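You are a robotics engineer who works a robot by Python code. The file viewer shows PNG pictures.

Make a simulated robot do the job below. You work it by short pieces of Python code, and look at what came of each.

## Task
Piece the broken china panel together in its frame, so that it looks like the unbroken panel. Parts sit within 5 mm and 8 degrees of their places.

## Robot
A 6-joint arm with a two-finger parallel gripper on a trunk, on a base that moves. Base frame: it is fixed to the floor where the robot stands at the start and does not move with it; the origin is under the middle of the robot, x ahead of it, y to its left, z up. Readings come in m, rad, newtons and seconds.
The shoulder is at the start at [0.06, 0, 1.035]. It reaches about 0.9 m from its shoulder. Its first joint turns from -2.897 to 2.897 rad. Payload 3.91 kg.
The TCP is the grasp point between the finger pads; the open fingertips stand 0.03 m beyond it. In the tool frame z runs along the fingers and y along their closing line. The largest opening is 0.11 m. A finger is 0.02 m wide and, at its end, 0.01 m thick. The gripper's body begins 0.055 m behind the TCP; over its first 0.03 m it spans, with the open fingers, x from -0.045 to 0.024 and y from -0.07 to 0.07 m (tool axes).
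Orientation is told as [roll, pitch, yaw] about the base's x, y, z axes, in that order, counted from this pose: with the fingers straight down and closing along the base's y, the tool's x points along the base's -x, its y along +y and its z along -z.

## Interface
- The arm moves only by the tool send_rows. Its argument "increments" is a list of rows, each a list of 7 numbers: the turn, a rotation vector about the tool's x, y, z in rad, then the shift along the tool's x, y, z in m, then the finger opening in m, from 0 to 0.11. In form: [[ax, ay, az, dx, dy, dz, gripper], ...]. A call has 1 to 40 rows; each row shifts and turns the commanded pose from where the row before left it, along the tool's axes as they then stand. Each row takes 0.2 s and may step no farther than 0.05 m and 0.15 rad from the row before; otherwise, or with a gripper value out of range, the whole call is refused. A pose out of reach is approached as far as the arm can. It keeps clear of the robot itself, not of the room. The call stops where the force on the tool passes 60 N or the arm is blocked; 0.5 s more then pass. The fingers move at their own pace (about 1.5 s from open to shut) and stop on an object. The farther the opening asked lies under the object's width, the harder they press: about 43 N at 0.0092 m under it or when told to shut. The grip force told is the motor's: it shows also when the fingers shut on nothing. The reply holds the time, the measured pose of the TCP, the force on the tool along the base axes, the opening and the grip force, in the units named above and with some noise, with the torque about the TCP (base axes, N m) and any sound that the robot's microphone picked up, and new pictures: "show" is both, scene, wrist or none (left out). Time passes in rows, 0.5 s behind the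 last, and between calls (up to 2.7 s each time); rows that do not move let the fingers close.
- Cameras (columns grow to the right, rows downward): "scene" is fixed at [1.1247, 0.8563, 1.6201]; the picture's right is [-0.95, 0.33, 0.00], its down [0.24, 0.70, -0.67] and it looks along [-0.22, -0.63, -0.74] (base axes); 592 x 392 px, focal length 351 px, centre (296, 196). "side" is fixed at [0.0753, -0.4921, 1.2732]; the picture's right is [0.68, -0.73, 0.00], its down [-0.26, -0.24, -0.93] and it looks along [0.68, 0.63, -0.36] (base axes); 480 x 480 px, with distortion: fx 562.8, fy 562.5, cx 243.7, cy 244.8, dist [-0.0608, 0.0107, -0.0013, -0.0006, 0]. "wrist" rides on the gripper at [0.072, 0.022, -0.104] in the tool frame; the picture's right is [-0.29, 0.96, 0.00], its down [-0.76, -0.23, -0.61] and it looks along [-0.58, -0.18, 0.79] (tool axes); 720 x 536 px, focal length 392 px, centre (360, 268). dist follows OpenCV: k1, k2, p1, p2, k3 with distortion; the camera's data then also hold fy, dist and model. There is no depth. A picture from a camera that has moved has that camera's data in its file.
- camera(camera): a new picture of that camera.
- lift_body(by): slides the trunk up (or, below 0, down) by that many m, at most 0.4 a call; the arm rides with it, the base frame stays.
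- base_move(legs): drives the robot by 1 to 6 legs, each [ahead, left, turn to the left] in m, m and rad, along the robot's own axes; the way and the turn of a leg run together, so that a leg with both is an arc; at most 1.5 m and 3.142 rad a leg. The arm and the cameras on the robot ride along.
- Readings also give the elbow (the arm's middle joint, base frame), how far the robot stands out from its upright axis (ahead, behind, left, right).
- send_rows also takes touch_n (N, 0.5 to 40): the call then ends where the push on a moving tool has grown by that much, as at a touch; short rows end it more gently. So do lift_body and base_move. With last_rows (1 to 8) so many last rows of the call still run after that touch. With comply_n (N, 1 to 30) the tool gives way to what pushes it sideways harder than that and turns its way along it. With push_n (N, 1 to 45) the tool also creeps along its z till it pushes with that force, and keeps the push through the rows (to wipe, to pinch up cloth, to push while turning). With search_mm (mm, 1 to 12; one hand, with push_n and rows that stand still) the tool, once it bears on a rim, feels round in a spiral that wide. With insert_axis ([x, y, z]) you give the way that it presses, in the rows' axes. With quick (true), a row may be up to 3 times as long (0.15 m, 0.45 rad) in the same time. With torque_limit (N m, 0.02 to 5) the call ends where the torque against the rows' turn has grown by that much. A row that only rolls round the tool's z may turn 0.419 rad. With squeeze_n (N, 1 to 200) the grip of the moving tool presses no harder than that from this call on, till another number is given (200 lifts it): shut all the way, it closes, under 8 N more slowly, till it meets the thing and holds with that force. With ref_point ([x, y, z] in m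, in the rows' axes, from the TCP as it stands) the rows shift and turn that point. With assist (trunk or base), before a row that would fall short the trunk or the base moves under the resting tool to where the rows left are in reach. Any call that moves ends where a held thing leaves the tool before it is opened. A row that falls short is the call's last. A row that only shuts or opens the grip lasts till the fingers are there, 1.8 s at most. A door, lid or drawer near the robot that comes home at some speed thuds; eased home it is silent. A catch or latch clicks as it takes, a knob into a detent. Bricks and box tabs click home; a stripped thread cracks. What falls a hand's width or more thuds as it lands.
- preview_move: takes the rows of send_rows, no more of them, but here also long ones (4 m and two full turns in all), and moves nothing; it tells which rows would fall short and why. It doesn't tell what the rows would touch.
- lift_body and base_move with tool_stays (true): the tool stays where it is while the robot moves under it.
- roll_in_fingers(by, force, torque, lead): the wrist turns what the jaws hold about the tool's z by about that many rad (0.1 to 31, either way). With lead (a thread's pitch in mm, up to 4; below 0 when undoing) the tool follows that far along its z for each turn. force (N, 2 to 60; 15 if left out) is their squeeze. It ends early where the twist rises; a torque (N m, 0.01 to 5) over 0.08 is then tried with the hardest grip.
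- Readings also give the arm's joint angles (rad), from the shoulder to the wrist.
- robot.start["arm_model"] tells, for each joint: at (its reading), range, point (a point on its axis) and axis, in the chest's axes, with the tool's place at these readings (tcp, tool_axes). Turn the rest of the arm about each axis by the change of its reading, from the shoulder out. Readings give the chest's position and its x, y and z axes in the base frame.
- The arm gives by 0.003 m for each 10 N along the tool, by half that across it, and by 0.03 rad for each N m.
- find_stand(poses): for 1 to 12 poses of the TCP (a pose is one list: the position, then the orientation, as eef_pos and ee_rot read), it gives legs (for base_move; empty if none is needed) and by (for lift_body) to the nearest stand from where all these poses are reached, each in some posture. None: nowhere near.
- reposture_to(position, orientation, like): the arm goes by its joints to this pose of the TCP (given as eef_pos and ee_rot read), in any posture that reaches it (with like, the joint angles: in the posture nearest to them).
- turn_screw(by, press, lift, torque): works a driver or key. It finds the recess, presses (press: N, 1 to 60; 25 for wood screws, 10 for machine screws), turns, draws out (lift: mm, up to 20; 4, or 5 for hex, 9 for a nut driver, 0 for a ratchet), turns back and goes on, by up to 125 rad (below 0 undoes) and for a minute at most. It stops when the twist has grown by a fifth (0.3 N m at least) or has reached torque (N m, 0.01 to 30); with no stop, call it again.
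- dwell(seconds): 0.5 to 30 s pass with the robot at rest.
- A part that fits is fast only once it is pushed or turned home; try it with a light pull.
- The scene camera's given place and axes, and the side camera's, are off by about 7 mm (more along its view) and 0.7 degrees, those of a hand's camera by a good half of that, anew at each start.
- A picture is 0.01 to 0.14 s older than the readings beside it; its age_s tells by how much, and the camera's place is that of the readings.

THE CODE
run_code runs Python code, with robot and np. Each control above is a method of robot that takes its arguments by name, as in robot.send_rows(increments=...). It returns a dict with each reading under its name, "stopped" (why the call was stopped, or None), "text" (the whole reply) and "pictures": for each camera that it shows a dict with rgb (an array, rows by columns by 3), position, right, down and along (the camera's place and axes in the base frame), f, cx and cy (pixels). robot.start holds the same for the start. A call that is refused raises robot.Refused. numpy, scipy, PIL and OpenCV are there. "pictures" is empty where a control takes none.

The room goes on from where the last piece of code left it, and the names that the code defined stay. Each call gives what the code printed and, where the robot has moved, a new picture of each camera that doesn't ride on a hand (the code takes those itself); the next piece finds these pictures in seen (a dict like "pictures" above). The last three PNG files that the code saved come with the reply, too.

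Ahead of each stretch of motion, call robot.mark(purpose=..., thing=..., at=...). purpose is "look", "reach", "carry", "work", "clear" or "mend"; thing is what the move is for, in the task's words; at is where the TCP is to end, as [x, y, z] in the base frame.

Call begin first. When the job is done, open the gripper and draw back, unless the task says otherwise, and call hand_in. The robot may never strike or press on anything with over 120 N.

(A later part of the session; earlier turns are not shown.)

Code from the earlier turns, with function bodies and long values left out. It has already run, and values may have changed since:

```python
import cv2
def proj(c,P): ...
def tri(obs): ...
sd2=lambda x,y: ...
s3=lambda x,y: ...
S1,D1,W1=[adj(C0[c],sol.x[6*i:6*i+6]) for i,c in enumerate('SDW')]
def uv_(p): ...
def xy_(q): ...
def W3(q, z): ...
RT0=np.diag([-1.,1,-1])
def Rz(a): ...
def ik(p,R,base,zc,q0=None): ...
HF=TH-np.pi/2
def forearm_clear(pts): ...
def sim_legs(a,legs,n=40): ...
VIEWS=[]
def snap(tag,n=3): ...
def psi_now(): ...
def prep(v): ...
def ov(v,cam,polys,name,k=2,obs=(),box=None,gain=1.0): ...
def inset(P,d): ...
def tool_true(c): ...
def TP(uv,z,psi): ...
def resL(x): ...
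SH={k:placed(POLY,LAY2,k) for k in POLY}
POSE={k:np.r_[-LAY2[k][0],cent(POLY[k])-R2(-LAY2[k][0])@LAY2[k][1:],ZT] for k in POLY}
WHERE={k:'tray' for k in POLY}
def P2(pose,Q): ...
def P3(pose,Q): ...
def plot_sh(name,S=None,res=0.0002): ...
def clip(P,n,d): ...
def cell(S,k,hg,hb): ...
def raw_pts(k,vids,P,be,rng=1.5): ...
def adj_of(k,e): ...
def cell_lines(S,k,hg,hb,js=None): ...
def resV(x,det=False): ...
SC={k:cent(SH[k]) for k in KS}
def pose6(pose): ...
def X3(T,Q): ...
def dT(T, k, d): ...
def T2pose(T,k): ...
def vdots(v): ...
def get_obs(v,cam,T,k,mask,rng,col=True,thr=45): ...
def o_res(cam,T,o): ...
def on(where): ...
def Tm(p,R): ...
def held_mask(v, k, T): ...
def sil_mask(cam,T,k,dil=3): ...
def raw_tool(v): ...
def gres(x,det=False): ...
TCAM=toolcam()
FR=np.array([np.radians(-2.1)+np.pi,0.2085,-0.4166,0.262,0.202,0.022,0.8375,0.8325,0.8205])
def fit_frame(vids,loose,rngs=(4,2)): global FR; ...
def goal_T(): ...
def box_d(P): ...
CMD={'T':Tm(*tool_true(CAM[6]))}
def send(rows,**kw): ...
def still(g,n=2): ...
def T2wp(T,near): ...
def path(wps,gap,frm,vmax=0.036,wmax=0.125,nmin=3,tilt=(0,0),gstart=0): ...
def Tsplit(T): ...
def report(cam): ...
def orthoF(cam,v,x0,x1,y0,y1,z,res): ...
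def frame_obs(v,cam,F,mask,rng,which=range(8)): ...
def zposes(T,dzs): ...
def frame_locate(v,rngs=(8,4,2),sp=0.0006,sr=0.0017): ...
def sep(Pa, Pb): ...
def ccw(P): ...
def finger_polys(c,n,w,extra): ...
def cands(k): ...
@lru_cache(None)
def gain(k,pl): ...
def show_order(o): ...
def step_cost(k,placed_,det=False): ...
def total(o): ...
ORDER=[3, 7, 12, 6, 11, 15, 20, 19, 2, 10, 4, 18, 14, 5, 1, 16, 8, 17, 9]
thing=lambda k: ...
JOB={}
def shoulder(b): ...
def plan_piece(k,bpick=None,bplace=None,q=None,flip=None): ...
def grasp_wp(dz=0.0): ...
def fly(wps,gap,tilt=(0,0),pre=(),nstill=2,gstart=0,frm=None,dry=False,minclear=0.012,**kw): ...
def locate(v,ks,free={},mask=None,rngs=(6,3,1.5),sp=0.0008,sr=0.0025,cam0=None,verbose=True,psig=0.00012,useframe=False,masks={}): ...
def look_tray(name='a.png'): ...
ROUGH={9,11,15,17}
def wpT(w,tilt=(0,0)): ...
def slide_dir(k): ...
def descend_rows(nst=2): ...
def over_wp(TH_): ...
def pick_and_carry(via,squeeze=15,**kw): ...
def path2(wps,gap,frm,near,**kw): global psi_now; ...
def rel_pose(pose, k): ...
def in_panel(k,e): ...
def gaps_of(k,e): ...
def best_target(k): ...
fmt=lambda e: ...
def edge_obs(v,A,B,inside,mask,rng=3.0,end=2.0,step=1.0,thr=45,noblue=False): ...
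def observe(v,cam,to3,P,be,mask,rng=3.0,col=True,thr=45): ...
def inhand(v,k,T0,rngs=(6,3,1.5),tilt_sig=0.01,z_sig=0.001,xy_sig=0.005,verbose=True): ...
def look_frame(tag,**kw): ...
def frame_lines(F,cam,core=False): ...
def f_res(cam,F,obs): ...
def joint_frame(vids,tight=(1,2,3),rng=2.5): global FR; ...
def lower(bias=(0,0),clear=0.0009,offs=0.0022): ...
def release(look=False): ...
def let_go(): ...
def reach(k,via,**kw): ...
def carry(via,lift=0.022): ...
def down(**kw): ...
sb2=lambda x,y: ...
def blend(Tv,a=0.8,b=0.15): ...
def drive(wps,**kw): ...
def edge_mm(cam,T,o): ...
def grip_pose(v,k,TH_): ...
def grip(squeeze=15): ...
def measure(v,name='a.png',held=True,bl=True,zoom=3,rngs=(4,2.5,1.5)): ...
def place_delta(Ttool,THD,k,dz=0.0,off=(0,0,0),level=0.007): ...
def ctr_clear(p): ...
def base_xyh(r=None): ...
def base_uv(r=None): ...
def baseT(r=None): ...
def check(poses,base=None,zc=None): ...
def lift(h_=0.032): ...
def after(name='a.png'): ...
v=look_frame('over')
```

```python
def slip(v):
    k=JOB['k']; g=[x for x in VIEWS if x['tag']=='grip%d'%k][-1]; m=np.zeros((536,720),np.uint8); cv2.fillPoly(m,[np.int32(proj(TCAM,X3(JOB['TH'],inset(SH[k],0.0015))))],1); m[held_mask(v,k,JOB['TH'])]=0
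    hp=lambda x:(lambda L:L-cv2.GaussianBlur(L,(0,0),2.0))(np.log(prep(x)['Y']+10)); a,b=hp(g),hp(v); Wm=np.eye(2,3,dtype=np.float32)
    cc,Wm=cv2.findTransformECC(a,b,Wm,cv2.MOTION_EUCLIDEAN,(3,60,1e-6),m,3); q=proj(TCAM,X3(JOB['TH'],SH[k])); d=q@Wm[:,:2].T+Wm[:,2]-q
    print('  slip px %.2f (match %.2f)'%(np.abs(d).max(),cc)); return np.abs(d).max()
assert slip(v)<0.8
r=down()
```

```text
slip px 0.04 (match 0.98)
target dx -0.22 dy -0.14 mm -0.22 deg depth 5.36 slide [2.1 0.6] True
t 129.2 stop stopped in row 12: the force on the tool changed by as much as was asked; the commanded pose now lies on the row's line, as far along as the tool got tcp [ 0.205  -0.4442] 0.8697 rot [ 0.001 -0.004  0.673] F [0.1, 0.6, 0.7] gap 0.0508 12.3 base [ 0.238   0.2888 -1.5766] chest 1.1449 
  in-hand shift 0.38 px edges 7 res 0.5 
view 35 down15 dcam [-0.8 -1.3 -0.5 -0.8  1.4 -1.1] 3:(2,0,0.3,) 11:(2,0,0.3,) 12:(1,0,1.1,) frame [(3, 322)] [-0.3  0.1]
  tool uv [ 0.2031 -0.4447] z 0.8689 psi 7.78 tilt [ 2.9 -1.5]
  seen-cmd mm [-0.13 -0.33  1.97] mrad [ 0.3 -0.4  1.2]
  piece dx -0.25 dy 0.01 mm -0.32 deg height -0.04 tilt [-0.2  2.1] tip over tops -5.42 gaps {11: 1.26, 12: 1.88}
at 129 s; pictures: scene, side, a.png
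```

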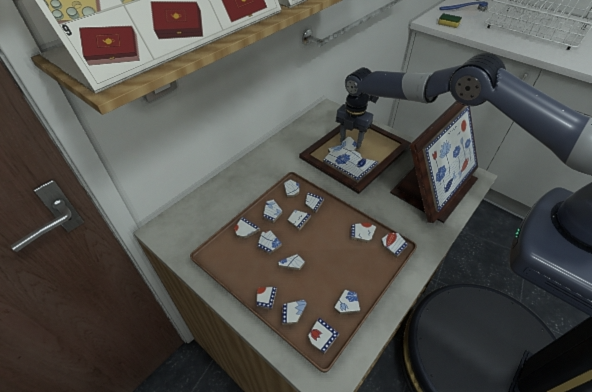

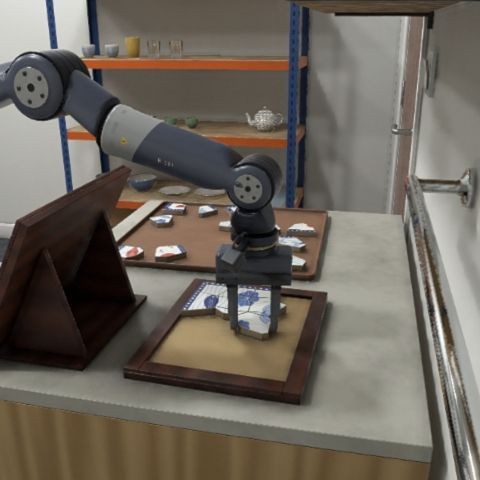

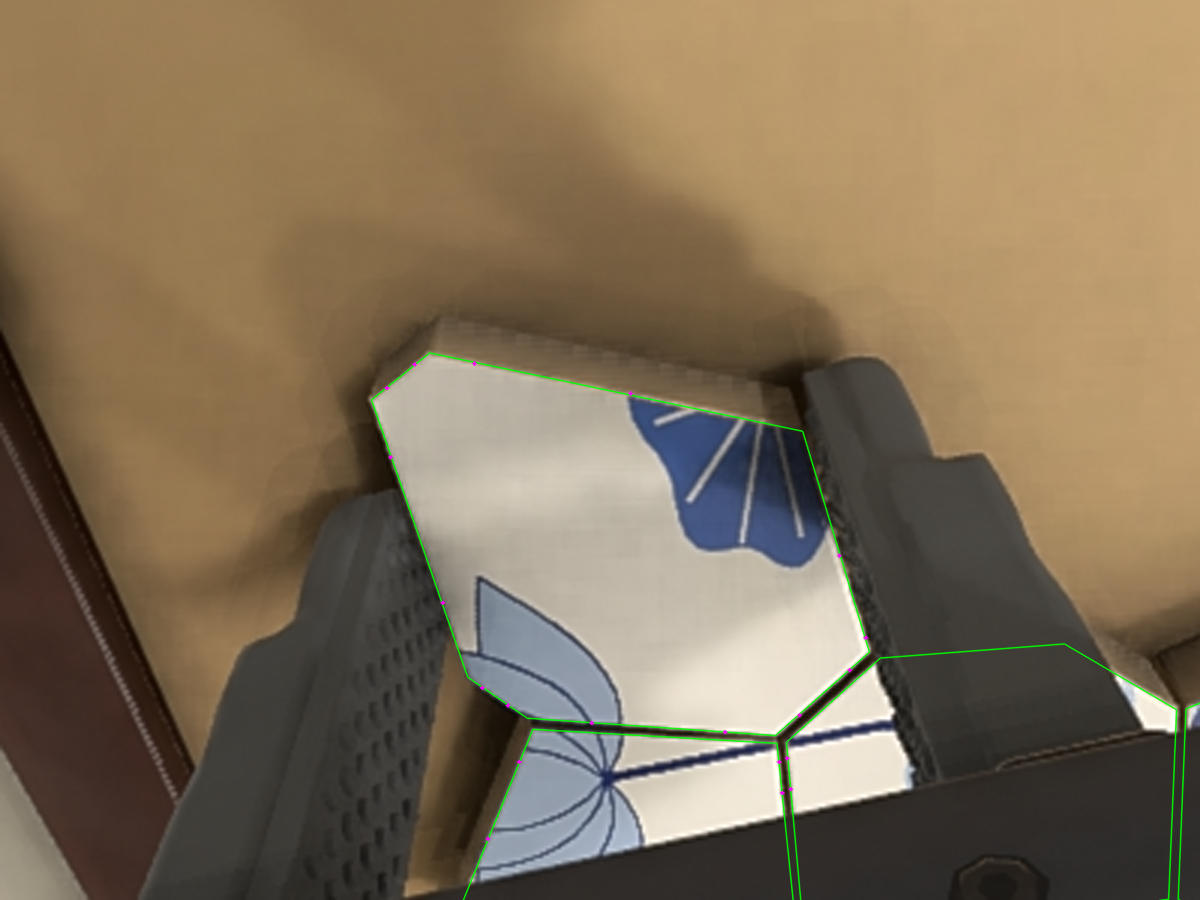

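```python
r=let_go()
def need(k,pl):
    q=step_cost(k,pl,True)[2]; return q,P2(POSE[k],q['c']),P2(FR,q['c'])
pl=set(on('frame'))
for k in ORDER[ORDER.index(20):]:
    q,a,b=need(k,pl); pl=pl|{k}
    iv=lambda c,R:(lambda d:(round(c[0]-d,2),round(c[0]+d,2)))(np.sqrt(max(0,R**2-(c[1]-0.2295)**2)))
    print(k,q['kind'],'pick',a.round(3),iv(a,0.686),'place',b.round(3),iv(b,0.678),'DROP' if q['blk']&(pl-{k}) else '')
```

```text
t 130.8 stop None tcp [ 0.204 -0.444] 0.8882 rot [ 0.002 -0.004  0.673] F [-0.2, -0.1, 0.7] gap 0.0565 0.0 base [ 0.238   0.2889 -1.5768] chest 1.1449 
20 w0-3(13) pick [ 0.497 -0.457] (np.float64(0.5), np.float64(0.5)) place [ 0.192 -0.39 ] (np.float64(-0.08), np.float64(0.47)) 
19 e1-v4 pick [ 0.597 -0.444] (np.float64(0.47), np.float64(0.73)) place [ 0.209 -0.352] (np.float64(-0.14), np.float64(0.56)) DROP
2 e2-v0 pick [ 0.685 -0.12 ] (np.float64(0.09), np.float64(1.28)) place [ 0.165 -0.428] (np.float64(-0.0), np.float64(0.33)) DROP
10 e0-v3 pick [ 0.683 -0.286] (np.float64(0.23), np.float64(1.14)) place [ 0.15  -0.391] (np.float64(-0.12), np.float64(0.42)) DROP
4 e5-v3 pick [ 0.475 -0.121] (np.float64(-0.11), np.float64(1.06)) place [ 0.167 -0.347] (np.float64(-0.19), np.float64(0.52)) DROP
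18 w1-3(18) pick [ 0.497 -0.376] (np.float64(0.17), np.float64(0.82)) place [ 0.111 -0.336] (np.float64(-0.26), np.float64(0.48)) 
14 e3-v1 pick [ 0.682 -0.375] (np.float64(0.36), np.float64(1.01)) place [ 0.109 -0.392] (np.float64(-0.16), np.float64(0.38)) DROP
5 w0-3(9) pick [ 0.798 -0.206] (np.float64(0.27), np.float64(1.33)) place [ 0.255 -0.504] (np.float64(0.26), np.float64(0.26)) 
1 w2-4(4) pick [ 0.789 -0.107] (np.float64(0.19), np.float64(1.39)) place [ 0.307 -0.502] (np.float64(0.31), np.float64(0.31)) DROP
16 w1-3(5) pick [ 0.579 -0.369] (np.float64(0.24), np.float64(0.91)) place [ 0.196 -0.494] (np.float64(0.2), np.float64(0.2)) DROP
8 e3-v0 pick [ 0.488 -0.2  ] (np.float64(-0.05), np.float64(1.02)) place [ 0.154 -0.479] (np.float64(0.15), np.float64(0.15)) DROP
17 e5-v2 pick [ 0.698 -0.461] (np.float64(0.7), np.float64(0.7)) place [ 0.105 -0.444] (np.float64(0.03), np.float64(0.18)) DROP
9 w1-3(12) pick [ 0.81  -0.271] (np.float64(0.34), np.float64(1.28)) place [ 0.096 -0.493] (np.float64(0.1), np.float64(0.1)) DROP
at 131 s; pictures: scene, side
```

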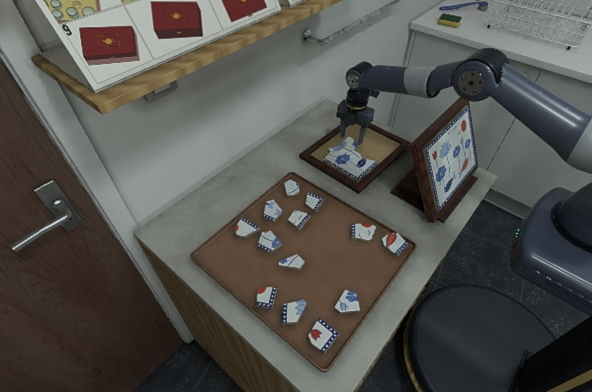

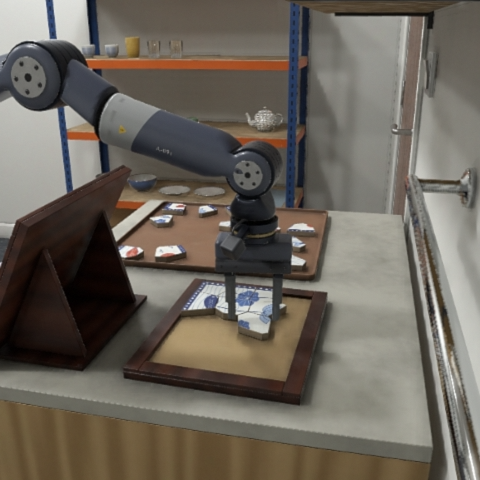

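```python
q_,e,pts=ik(W3((0.190,-0.39),0.868),Rz(HF)@RT0,[*xy_((0.475,0.289)),HF],1.145); print(e,q_[3],forearm_clear(pts))
robot.mark(purpose='reach',thing=thing(20),at=list(W3((0.497,-0.457),0.863)))
r=drive([(0.473,0.2892,-90)])
r=reach(20,[]); v=look_tray()
```

```text
1.2417068995789384e-12 0.2736793637912597 0.06566553887244926
legs [[-0.001, 0.235, 0.006]] clear to top edge 0.012 umin 0.238
  easel clearance hand 0.150 arm 0.055
t 132.6 stop None tcp [ 0.4461 -0.4439] 0.8878 rot [ 0.002 -0.005  0.679] F [-0.1, -0.4, -0.6] gap 0.0565 0.0 base [ 0.4738  0.2882 -1.5696] chest 1.1448 
  read-cmd [ 0.7  2.5 -0.5]
20 w0-3(13) w 43.2 free pick [ 0.497 -0.457] reach 0.685 place [ 0.192 -0.39 ] reach 0.680 
  opts [[319.0, 0.0, 45.0, -216.0, -134.0, 102.0], [311.0, 180.0, -135.0, -36.0, 46.0, -78.0]]
  check: ik err 0.0000 hand 0.162 arm 0.104 elbow 0.26 q7 1.71
t 137.6 stop None tcp [ 0.4979 -0.4568] 0.8793 rot [-1.000e-03  4.000e-03 -1.804e+00] F [-0.5, 0.6, -0.3] gap 0.0565 0.0 base [ 0.4744  0.2887 -1.5697] chest 1.1455 
view 36 pre20 dcam [ 0.7  0.2 -0.2  0.3 -0.9  0.7] 18:(4,5,0.7,[-0.21, 0.05, -0.01]) 19:(3,0,0.2,) 20:(6,0,0.8,) frame [] []
  tool uv [ 0.4986 -0.4569] z 0.8787 psi -134.09 tilt [ 4.5 -0.8]
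  seen-cmd mm [ 1.25 -0.08  0.03] mrad [ 4.5 -0.8  7.4]
at 138 s; pictures: scene, side, a.png
```

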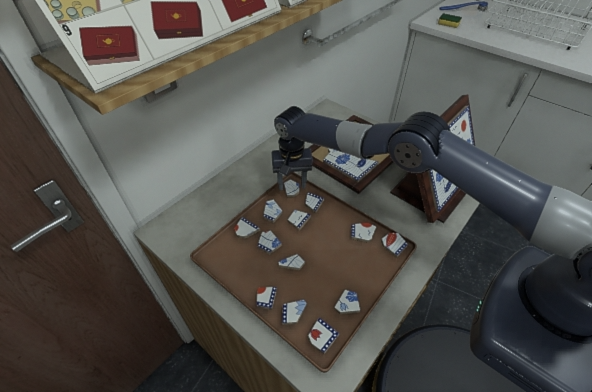

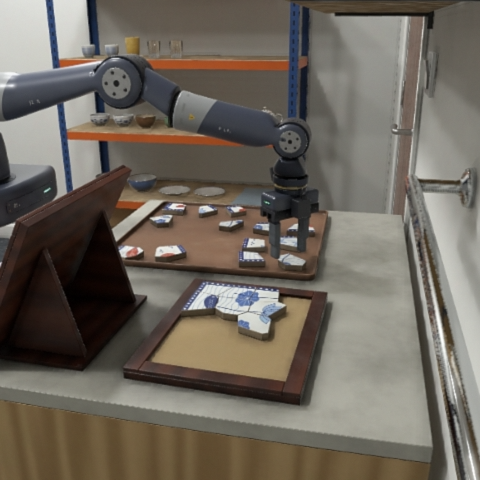

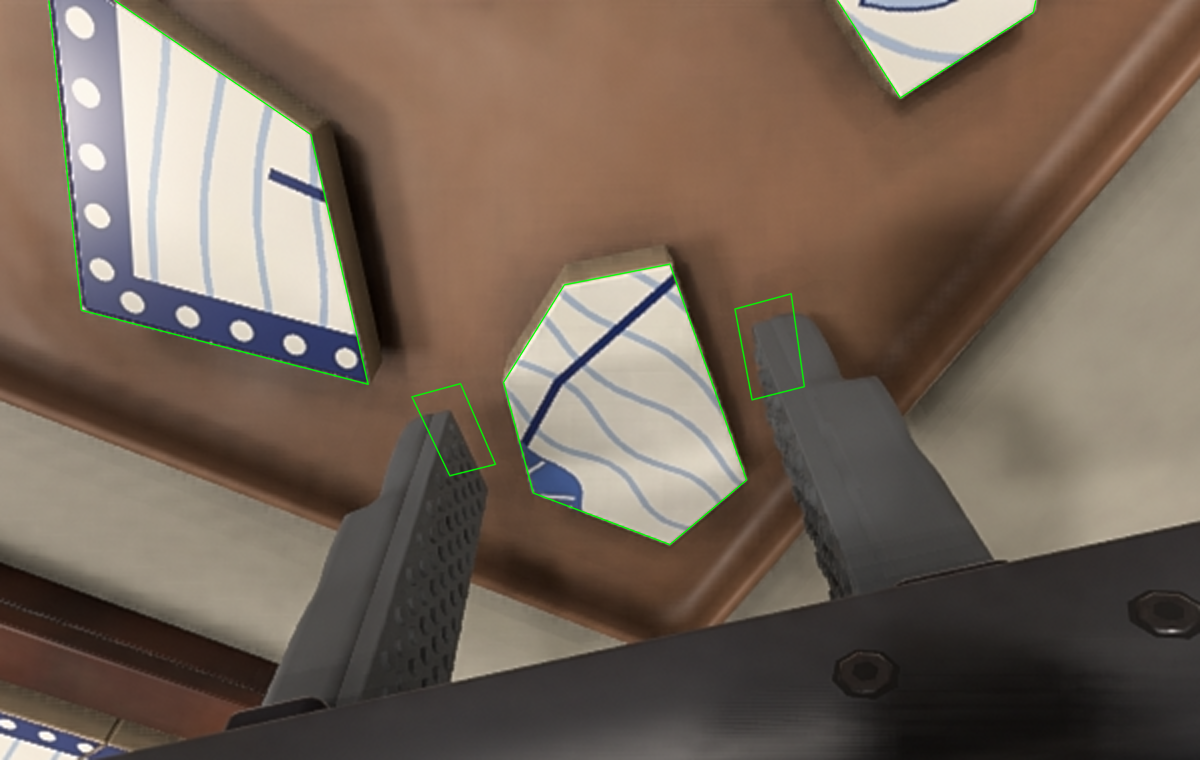

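```python
grip(); r=carry([(0.35,-0.425,0.9,0.5)]); v=look_frame('over'); slip(v)
```

```text
t 140.3 stop None tcp [ 0.4959 -0.4562] 0.8625 rot [ 3.000e-03  1.000e-03 -1.814e+00] F [0.2, 0.4, 1.7] gap 0.0429 12.7 base [ 0.4745  0.2888 -1.5697] chest 1.1456 
view 37 grip20 dcam [ 0.8  0.1  0.2  1.  -0.9  1.8] 18:(4,6,0.8,[-0.21, 0.07, -0.02]) 19:(3,0,0.3,) 20:(6,0,0.5,[1.02, 0.12, 0.08]) frame [] []
  tool uv [ 0.4974 -0.4571] z 0.8635 psi -134.57 tilt [ 1.6 -3.5]
  in hand: centre [-7.87  1.64 26.08] normal [2.4 3. ] moved on closing [ 0.15 -0.12] -0.12 edges [(0, '', [-0.02, -0.01]), (1, '', [-0.02, -0.0]), (2, '', [0.03, -0.0]), (3, '', [-0.01, 0.03]), (4, '', [-0.01, -0.09]), (5, '', [0.05, 0.07])]
  seen-cmd mm [-0.01 -0.24  0.79] mrad [ 1.6 -3.5  2.3]
  depth 3.92
  check: ik err 0.0000 hand 0.092 arm 0.035 elbow 0.24 q7 1.37
t 144.2 stop None tcp [ 0.189  -0.3874] 0.8865 rot [-0.002  0.003 -0.1  ] F [0.5, -0.5, -0.8] gap 0.0429 12.3 base [ 0.4745  0.289  -1.5697] chest 1.1452 
  in-hand shift 1.01 px edges 5 res 1.7 SLIP?
view 38 over20 dcam [-0.9 -0.1 -1.   0.2 -0.6 -0.2] 3:(4,7,0.5,[-0.07, 0.08, -0.2]) 12:(2,0,0.4,) 13:(2,1,0.4,) 15:(1,0,0.6,[0.02, 0.08, -0.19]) frame [(3, 191), (7, 82)] [-0.9 -0.7  1.3  1.1]
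  tool uv [ 0.1877 -0.3882] z 0.8852 psi -36.48 tilt [-1.2  2.1]
  seen-cmd mm [-2.35  0.46 -1.63] mrad [-2.9  1.1 -4.9]
  piece dx 4.36 dy -1.85 mm -0.28 deg height 14.87 tilt [0.1 4.5] tip over tops 10.96 gaps {15: 4.21, 12: 6.2}
  slip px 0.08 (match 0.99)
at 144 s; pictures: scene, side, b.png, a.png
```

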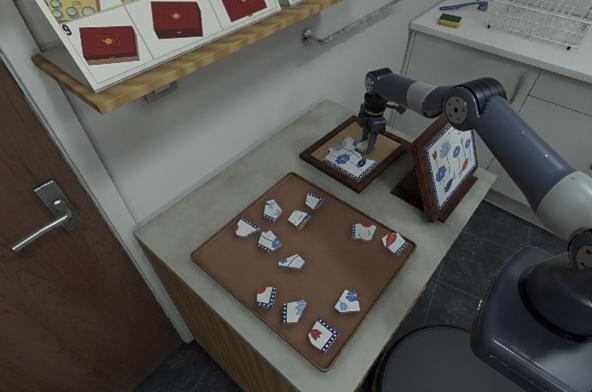

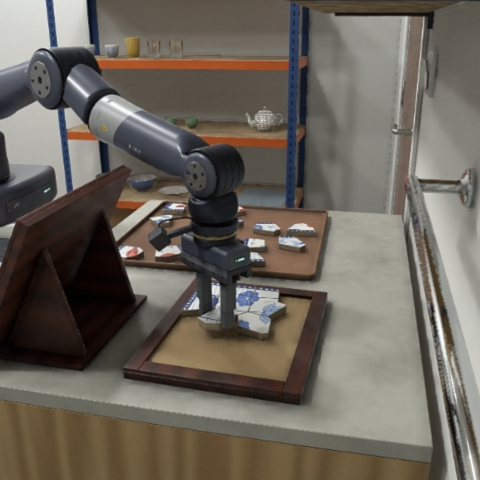

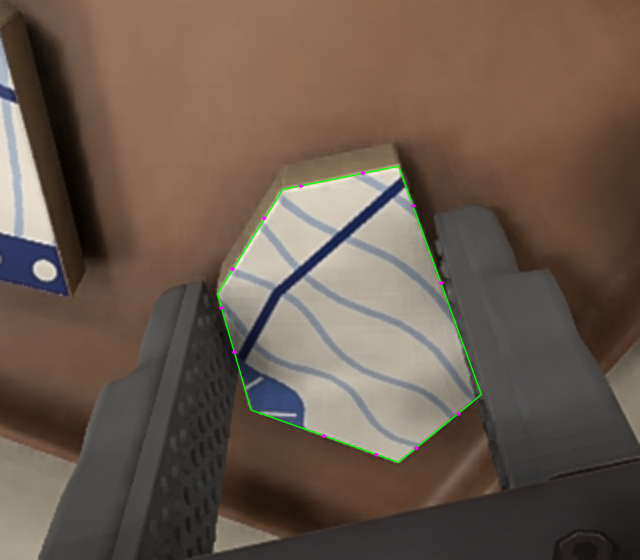

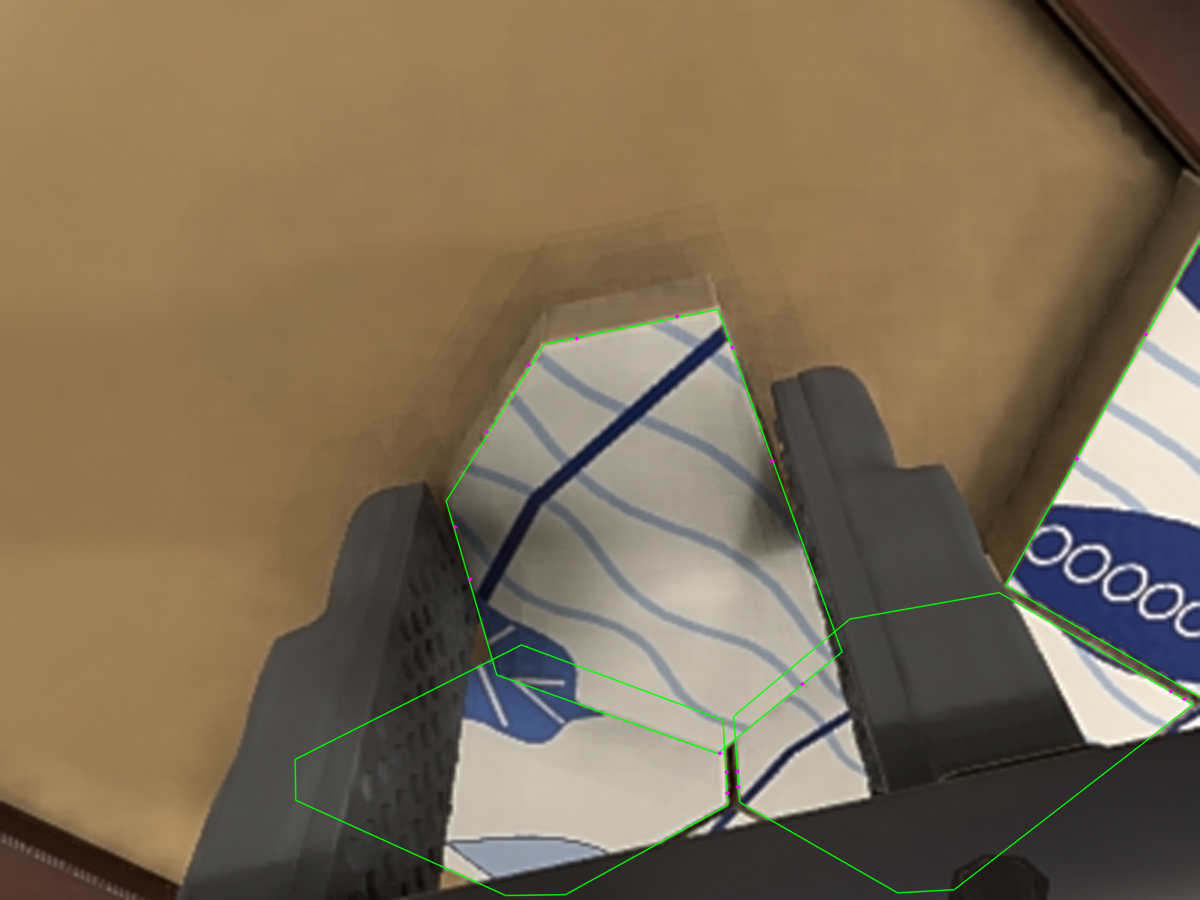

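```python
r=down()
```

```text
target dx -0.16 dy 0.04 mm -0.04 deg depth 3.92 slide [ 1.7 -1.4] True
t 147.3 stop stopped in row 12: the force on the tool changed by as much as was asked; the commanded pose now lies on the row's line, as far along as the tool got tcp [ 0.1927 -0.3905] 0.8713 rot [ 0.     0.002 -0.09 ] F [0.0, -0.5, -0.3] gap 0.0429 12.4 base [ 0.4746  0.289  -1.5697] chest 1.1452 
  in-hand shift 0.63 px edges 6 res 0.8 
view 39 down20 dcam [-0.2 -0.2 -0.9  0.4  0.1 -1.1] 3:(3,7,0.5,) 12:(1,0,0.4,) 13:(1,0,0.1,) 15:(1,0,0.0,) frame [(3, 151), (7, 44)] [-0.4 -0.2  0.4  0.8]
  tool uv [ 0.1924 -0.3903] z 0.8704 psi -35.98 tilt [0.2 2.8]
  seen-cmd mm [-0.14 -0.16  1.69] mrad [-1.   1.6  0.4]
  piece dx -0.39 dy 0.05 mm 0.22 deg height 0.04 tilt [0.7 3.1] tip over tops -3.86 gaps {15: 1.12, 12: 1.44}
at 147 s; pictures: scene, side, a.png
```

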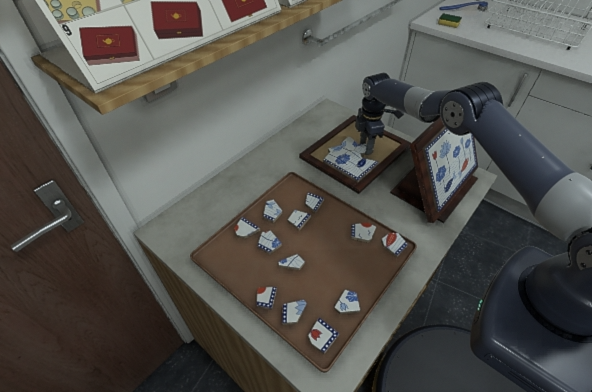

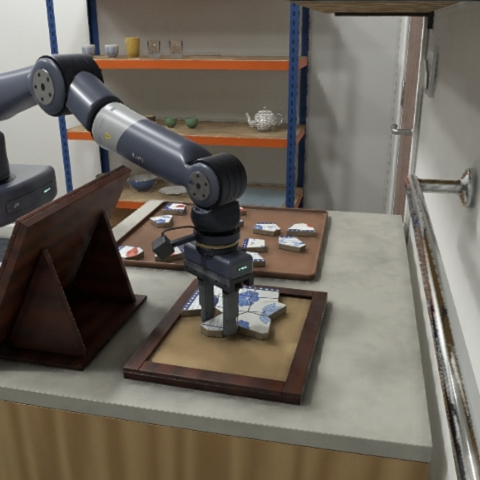

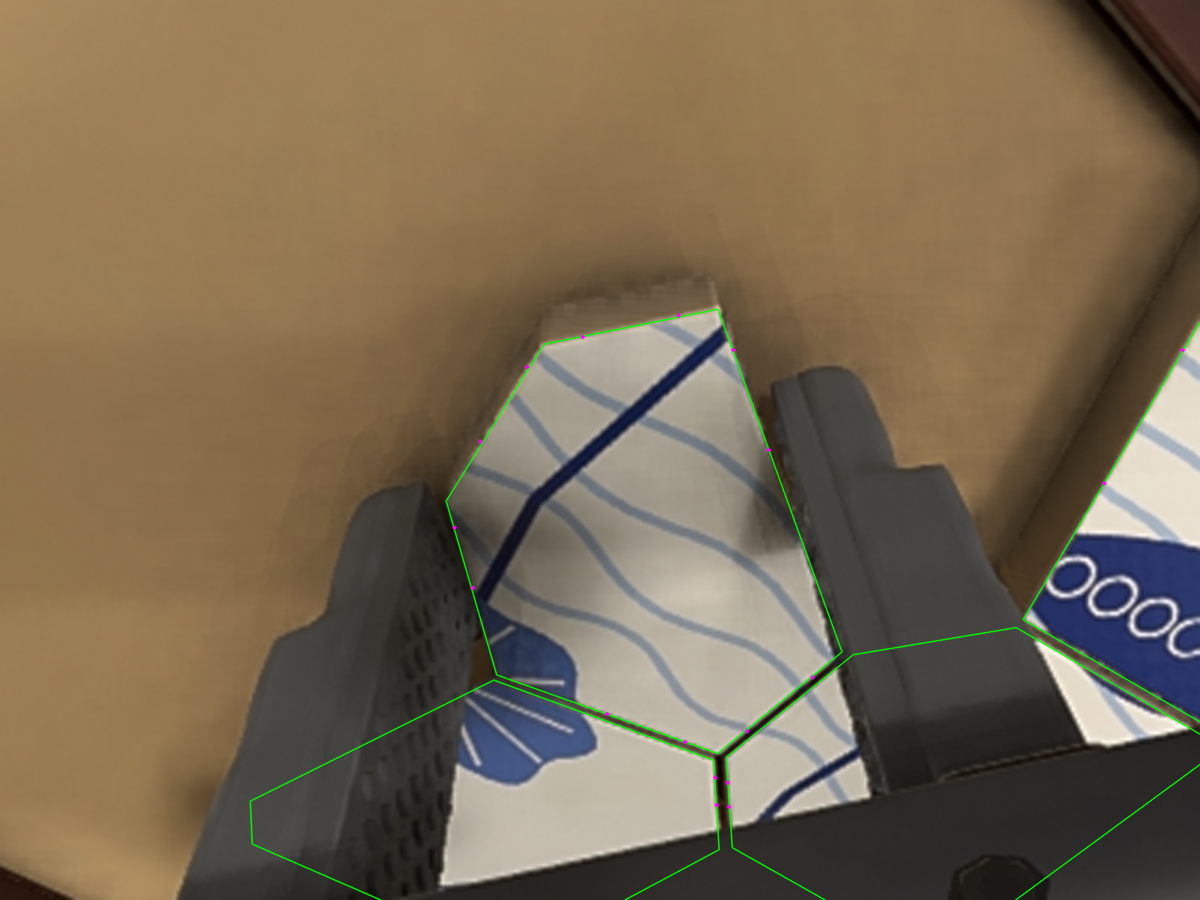

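```python
r=let_go(); r=reach(19,[(0.40,-0.425,0.9,0.5)]); v=look_tray()
```

```text
t 148.5 stop None tcp [ 0.1942 -0.3913] 0.8903 rot [ 0.     0.004 -0.09 ] F [-0.1, -0.1, 1.0] gap 0.0485 0.0 base [ 0.4745  0.289  -1.5697] chest 1.1452 
19 e1-v4 w 50.6 DROP pick [ 0.597 -0.444] reach 0.684 place [ 0.209 -0.352] reach 0.639 
  opts [[279.0, 0.0, -145.0, -68.0, 66.0, -46.0], [351.0, 180.0, 35.0, -248.0, -114.0, 134.0]]
  check: ik err 0.0000 hand 0.094 arm 0.041 elbow 0.27 q7 1.30
t 152.6 stop None tcp [ 0.5984 -0.4445] 0.8822 rot [ 1.000e-03  1.000e-03 -1.998e+00] F [0.2, -0.3, 0.2] gap 0.0639 0.0 base [ 0.4741  0.2886 -1.5697] chest 1.1444 
view 40 pre19 dcam [ 1.   0.5 -0.1 -2.9 -2.  -1.6] 16:(4,2,0.8,) 17:(0,1,0.1,) 18:(2,5,0.6,) 19:(5,3,0.6,[0.11, -0.3, -0.05]) frame [] []
  tool uv [ 0.5992 -0.4441] z 0.8813 psi -145.35 tilt [-2.8 -3.4]
  seen-cmd mm [ 2.66 -0.2   1.93] mrad [-2.8 -3.4 -1.2]
at 153 s; pictures: scene, side, a.png
```

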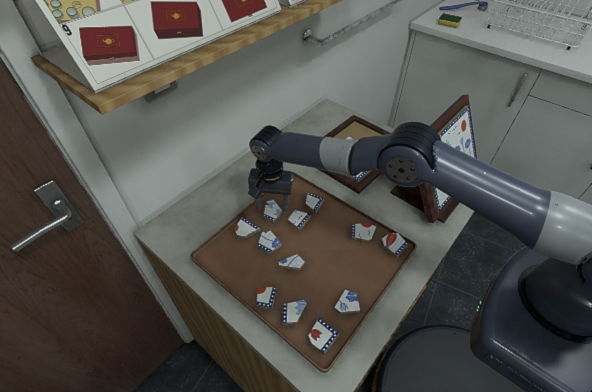

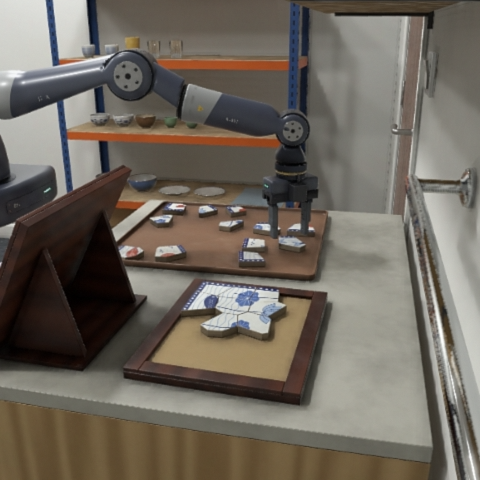

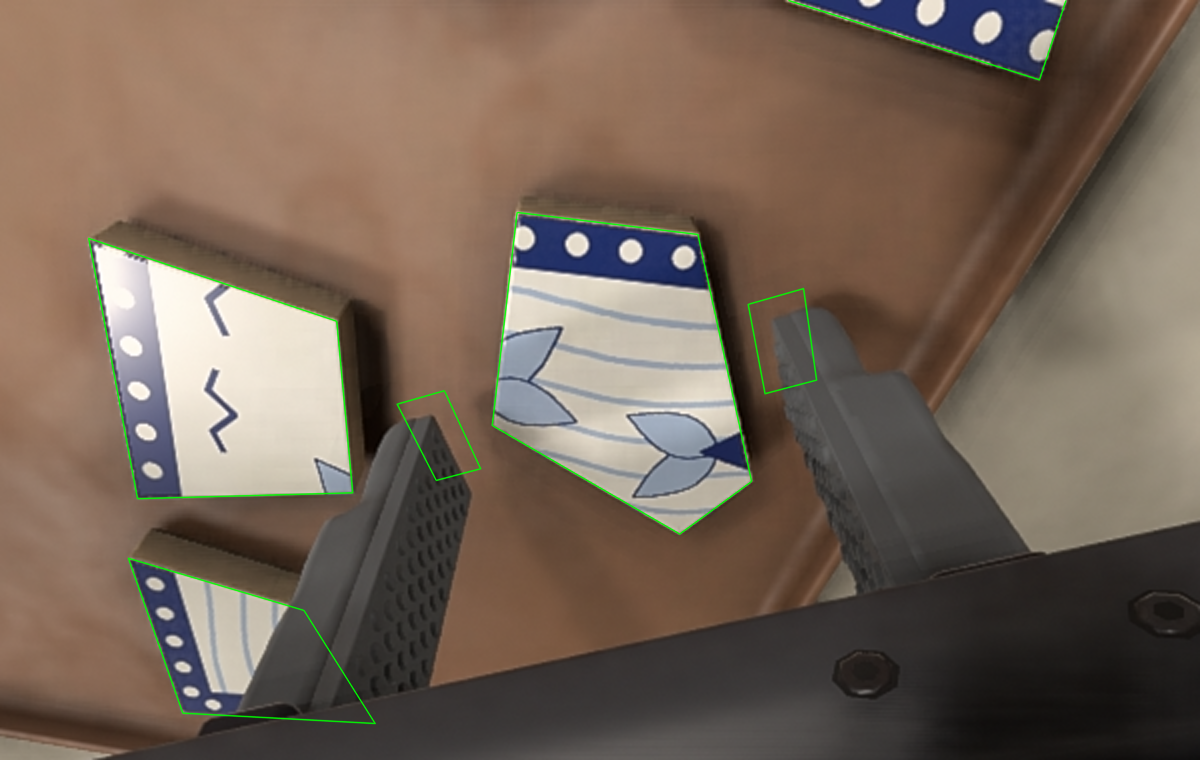

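```python
def grip(squeeze=15,verify=None):
    k=JOB['k']; rows,Tg=descend_rows(); TH_=np.linalg.inv(Tg)@pose6(POSE[k]); verify=JOB['drop'] if verify is None else verify
    robot.mark(purpose='reach',thing=thing(k),at=list(Tg[:3,3]))
    if verify:
        r=send(rows[:-3]); v=snap('at%d'%k,2); cam,T,ob=locate(v,on('tray'),free={j:0.002 for j in ROUGH},sp=0.0006,sr=0.002,verbose=False)
        dz=tool_true(cam)[0][2]-Tg[2,3]; print('  height error %.2f mm'%(dz*1e3)); rows=still(0.0,2)
        if abs(dz)>0.0008: rows=[[0,0,0,0,0,0.8*dz,JOB['open']]]+still(JOB['open'],1)+rows
    r=send(rows,squeeze_n=squeeze)
    assert r['stopped'] is None and abs(r['finger_gap']-JOB['q']['w'])<0.004,'grip'
    v=snap('grip%d'%k); cam,o=grip_pose(v,k,TH_); WHERE[k]='hand'; blend(Tm(*tool_true(cam)),a=0.5,b=0.1)
    ov(v,TCAM,[X3(JOB['TH'],SH[k])],'b.png',k=2,obs=o['ob'],box=(200,60,520,340))
    d=0.03-X3(JOB['TH'],SC[k])[0,2]; print('  depth %.2f'%(d*1e3)); assert 0.0026<d<0.0062 and np.median(np.abs(o_res(TCAM,JOB['TH'],o)))<2,'in-hand'
grip(); r=carry([(0.40,-0.40,0.9,0.5)]); v=look_frame('over'); slip(v)
```

```text
t 153.8 stop None tcp [ 0.597 -0.443] 0.8643 rot [ 1.000e-03  1.000e-03 -1.998e+00] F [-0.5, -0.5, -0.2] gap 0.0639 0.0 base [ 0.474   0.2887 -1.5697] chest 1.1444 
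  height error -0.76 mm
t 155.5 stop None tcp [ 0.5972 -0.4436] 0.8645 rot [ 3.000e-03  1.000e-03 -1.998e+00] F [0.8, -0.5, -0.7] gap 0.0503 12.4 base [ 0.474   0.2887 -1.5697] chest 1.1444 
view 42 grip19 dcam [ 0.9  0.3 -0.9  1.1  3.3 -0.4] 16:(4,2,0.8,) 18:(2,4,1.0,) 19:(5,3,0.7,[0.7, 0.86, -0.0]) frame [] []
  tool uv [ 0.5967 -0.4441] z 0.8629 psi -145.22 tilt [-0.6 -0.4]
  in hand: centre [ 0.14  4.19 25.53] normal [-0.4  0.6] moved on closing [0.17 0.38] -0.1 edges [(0, '', [0.04, 0.04]), (1, '', [0.0, -0.01]), (2, '', [-0.13, -0.15]), (3, '', [0.09, 0.1]), (4, '', [-0.02, -0.02])]
  seen-cmd mm [ 0.19  0.1  -0.47] mrad [-0.6 -0.4  2.5]
  depth 4.47
  check: ik err 0.0000 hand 0.036 arm 0.051 elbow 0.27 q7 1.14
t 158.9 stop None tcp [ 0.2061 -0.3496] 0.8855 rot [ 0.003  0.006 -0.656] F [0.4, -0.3, -0.8] gap 0.0503 13.1 base [ 0.4733  0.2887 -1.5697] chest 1.145 
  in-hand shift 0.49 px edges 5 res 0.5 
view 43 over19 dcam [-0.7 -0.1  0.1 -0.8 -1.9 -1.7] 3:(3,7,0.2,) 7:(1,0,0.4,) 12:(1,0,0.1,) 13:(4,7,0.8,[-0.02, 0.0, -0.16]) 15:(1,0,0.1,) 20:(3,0,0.4,) frame [(1, 208), (5, 22), (7, 181)] [ 3.5  1.4  2.7  2.5 -1.  -2.3]
  tool uv [ 0.2047 -0.3495] z 0.8851 psi -68.42 tilt [5.5 1.2]
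  seen-cmd mm [-2.79  0.39 -1.22] mrad [ 5.4  1.6 -4.1]
  piece dx 4.54 dy -2.19 mm -0.23 deg height 15.30 tilt [ 1.9 -5.3] tip over tops 10.81 gaps {12: 6.19, 3: 4.53, -4: -0.76, 20: 0.72}
  slip px 0.14 (match 0.99)
at 159 s; pictures: scene, side, b.png, a.png
```

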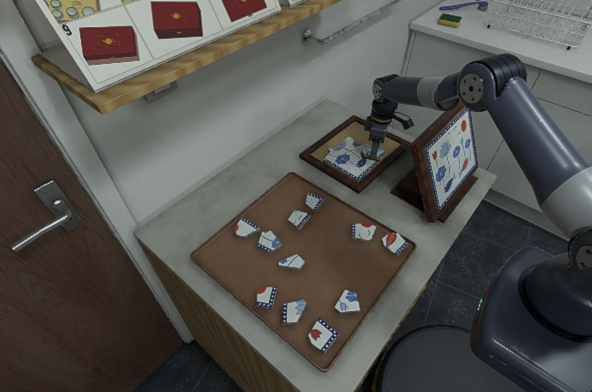

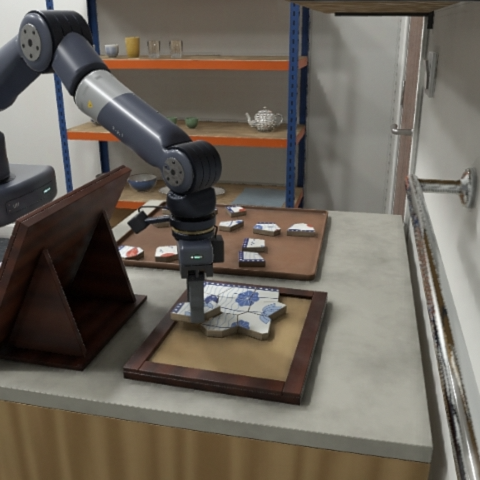

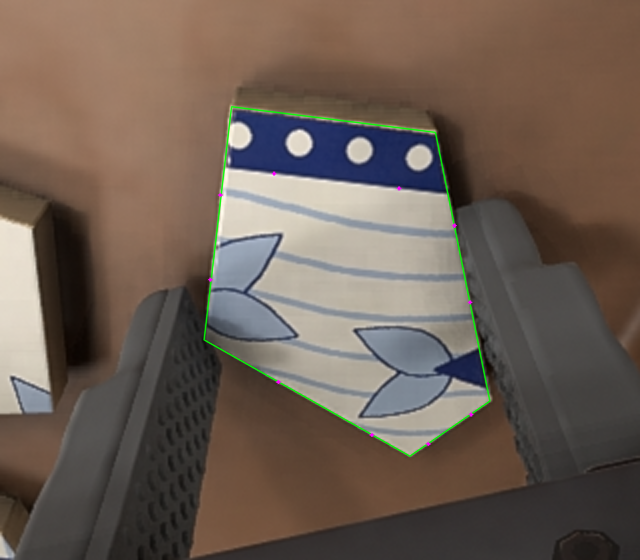

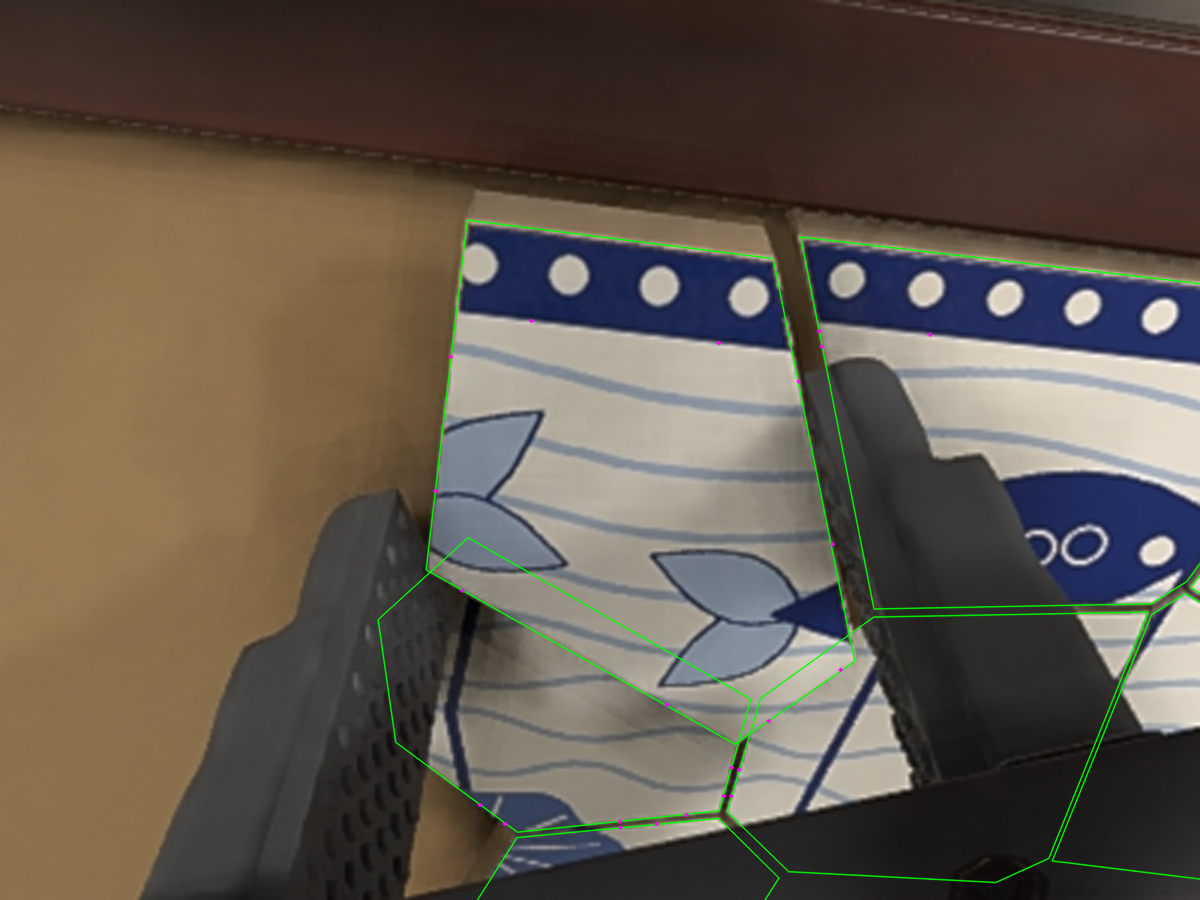

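```python
r=down(offs=0.0026)
```

```text
target dx -0.08 dy -0.01 mm -0.01 deg depth 4.47 slide [ 1.8 -1.8] False
t 161.3 stop None tcp [ 0.2096 -0.3522] 0.8747 rot [ 0.006 -0.003 -0.65 ] F [0.6, 0.1, -0.5] gap 0.0503 13.0 base [ 0.4732  0.2886 -1.5696] chest 1.145 
  in-hand shift 0.40 px edges 6 res 0.7 
view 44 down19 dcam [-0.2 -0.2  0.1 -1.1 -0.8 -1.8] 3:(2,7,0.3,) 7:(1,0,0.6,[0.01, -0.17, -0.03]) 12:(1,0,0.2,[0.16, 0.07, 0.02]) 13:(4,7,0.9,) 20:(2,0,0.4,[-0.21, -0.1, 0.35]) frame [(1, 139), (7, 162)] [ 2.7  0.8 -0.3 -2.2]
  tool uv [ 0.2093 -0.3524] z 0.8754 psi -68.02 tilt [ 2.3 -6.2]
  seen-cmd mm [-0.34 -0.5  -0.03] mrad [ 1.3 -6.1 -0.3]
  piece dx -0.19 dy 0.65 mm 0.17 deg height 5.59 tilt [-5.5 -2. ] tip over tops 1.10 gaps {12: 0.75, 3: 1.46, -4: 2.15, 20: 0.67}
at 161 s; pictures: scene, side, a.png
```

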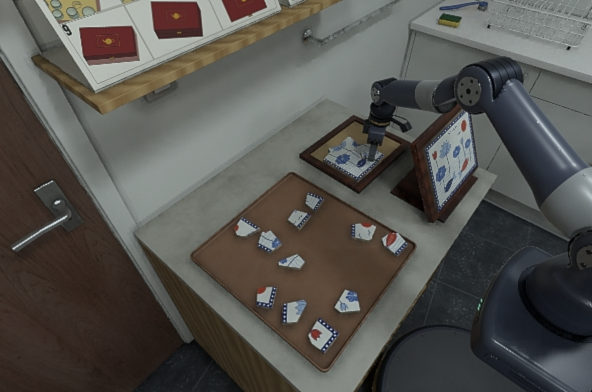

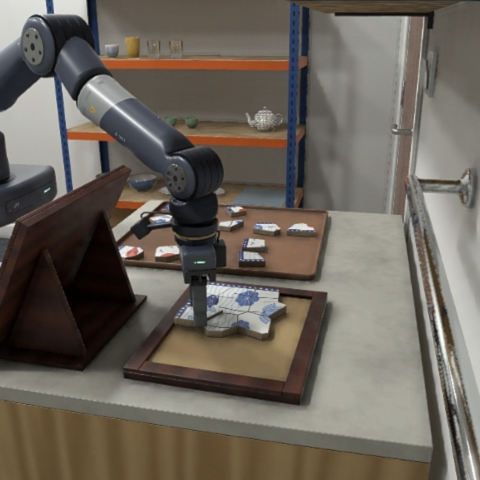

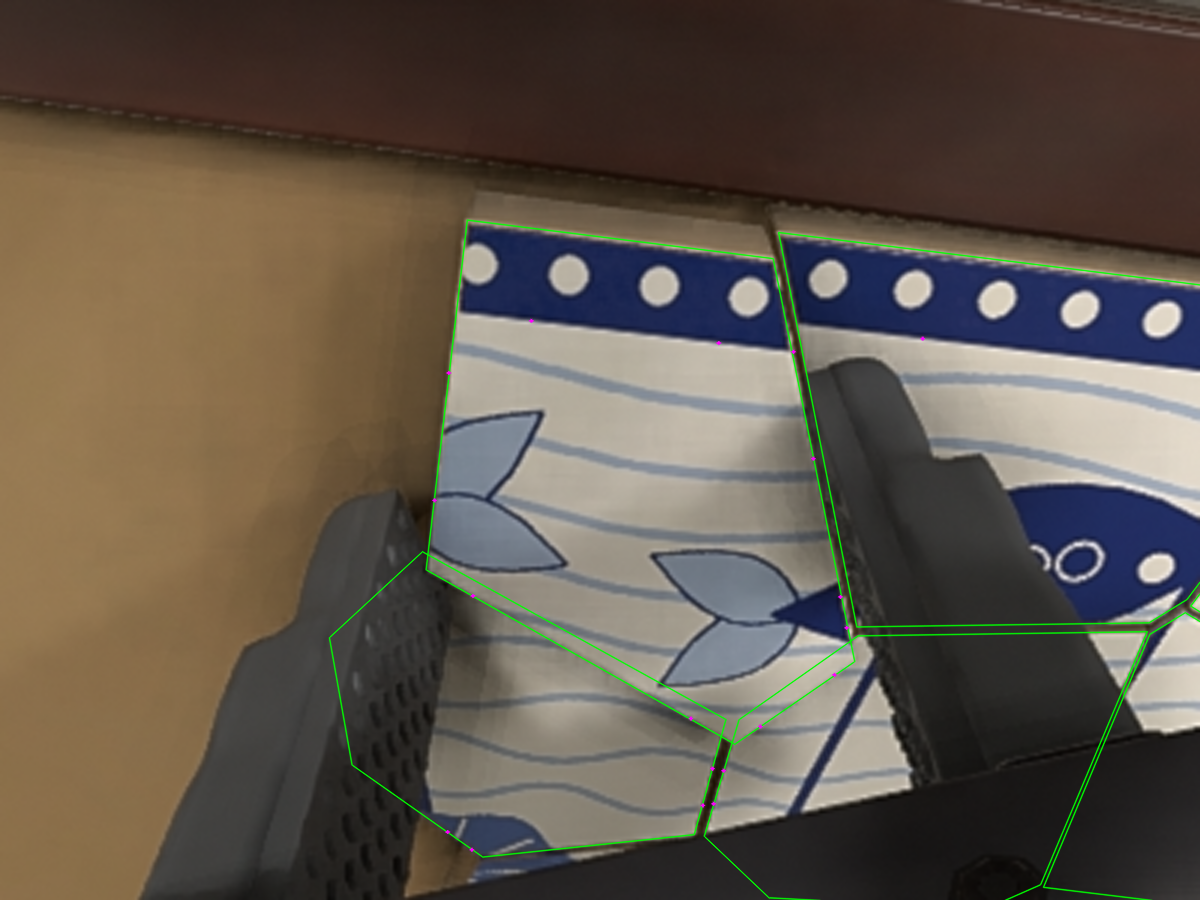

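```python
r=let_go(); v=after()
print(base_uv(), psi_now(), CMD)
```

```text
t 162.9 stop None tcp [ 0.2107 -0.3508] 0.8946 rot [ 0.006 -0.003 -0.65 ] F [-0.2, 1.0, -0.6] gap 0.0563 0.1 base [ 0.4732  0.2886 -1.5697] chest 1.145 
view 45 after19 dcam [-0.3  0.3 -0.6 -1.7 -1.1 -1.4] 3:(3,7,0.5,) 7:(2,0,0.1,[0.01, -0.16, -0.05]) 12:(4,0,1.1,[0.31, -0.12, 0.04]) 13:(4,8,0.7,) 15:(3,0,0.2,[0.08, -0.18, 0.15]) 19:(5,3,0.8,[0.12, 0.2, 0.27]) 20:(4,0,0.3,[-0.51, -0.18, 0.19]) frame [(1, 219), (5, 88), (7, 184)] [ 2.2 -0.4  2.5  2.5 -0.8 -2.5]
  tool uv [ 0.2095 -0.3514] z 0.8941 psi -67.98 tilt [ 1.7 -6.3]
  seen-cmd mm [ 0.15  0.86 -0.26] mrad [ 0.6 -5.3  0.5]
   {19: 'dx -0.39 dy 0.53 mm 0.68 deg', 12: 'dx -0.79 dy -0.38 mm 0.32 deg', 3: 'dx 0.11 dy -0.81 mm 0.33 deg', 20: 'dx 0.14 dy -0.04 mm 0.58 deg'} gaps {12: 0.9, 3: 1.13, -4: 1.95, 20: 1.09}
[ 0.47321102  0.28861349 -1.56969143] -1.185816080362259 {'T': array([[-7.95447967e-01,  6.06019235e-01,  1.79418000e-03,
         6.03095967e-01],
       [ 6.06021486e-01,  7.95447371e-01,  1.19909288e-03,
         1.03588334e-01],
       [-7.00502412e-04,  2.04112762e-03, -9.99997672e-01,
         8.94117377e-01],
       [ 0.00000000e+00,  0.00000000e+00,  0.00000000e+00,
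         1.00000000e+00]])}
at 163 s; pictures: scene, side, a.png
```

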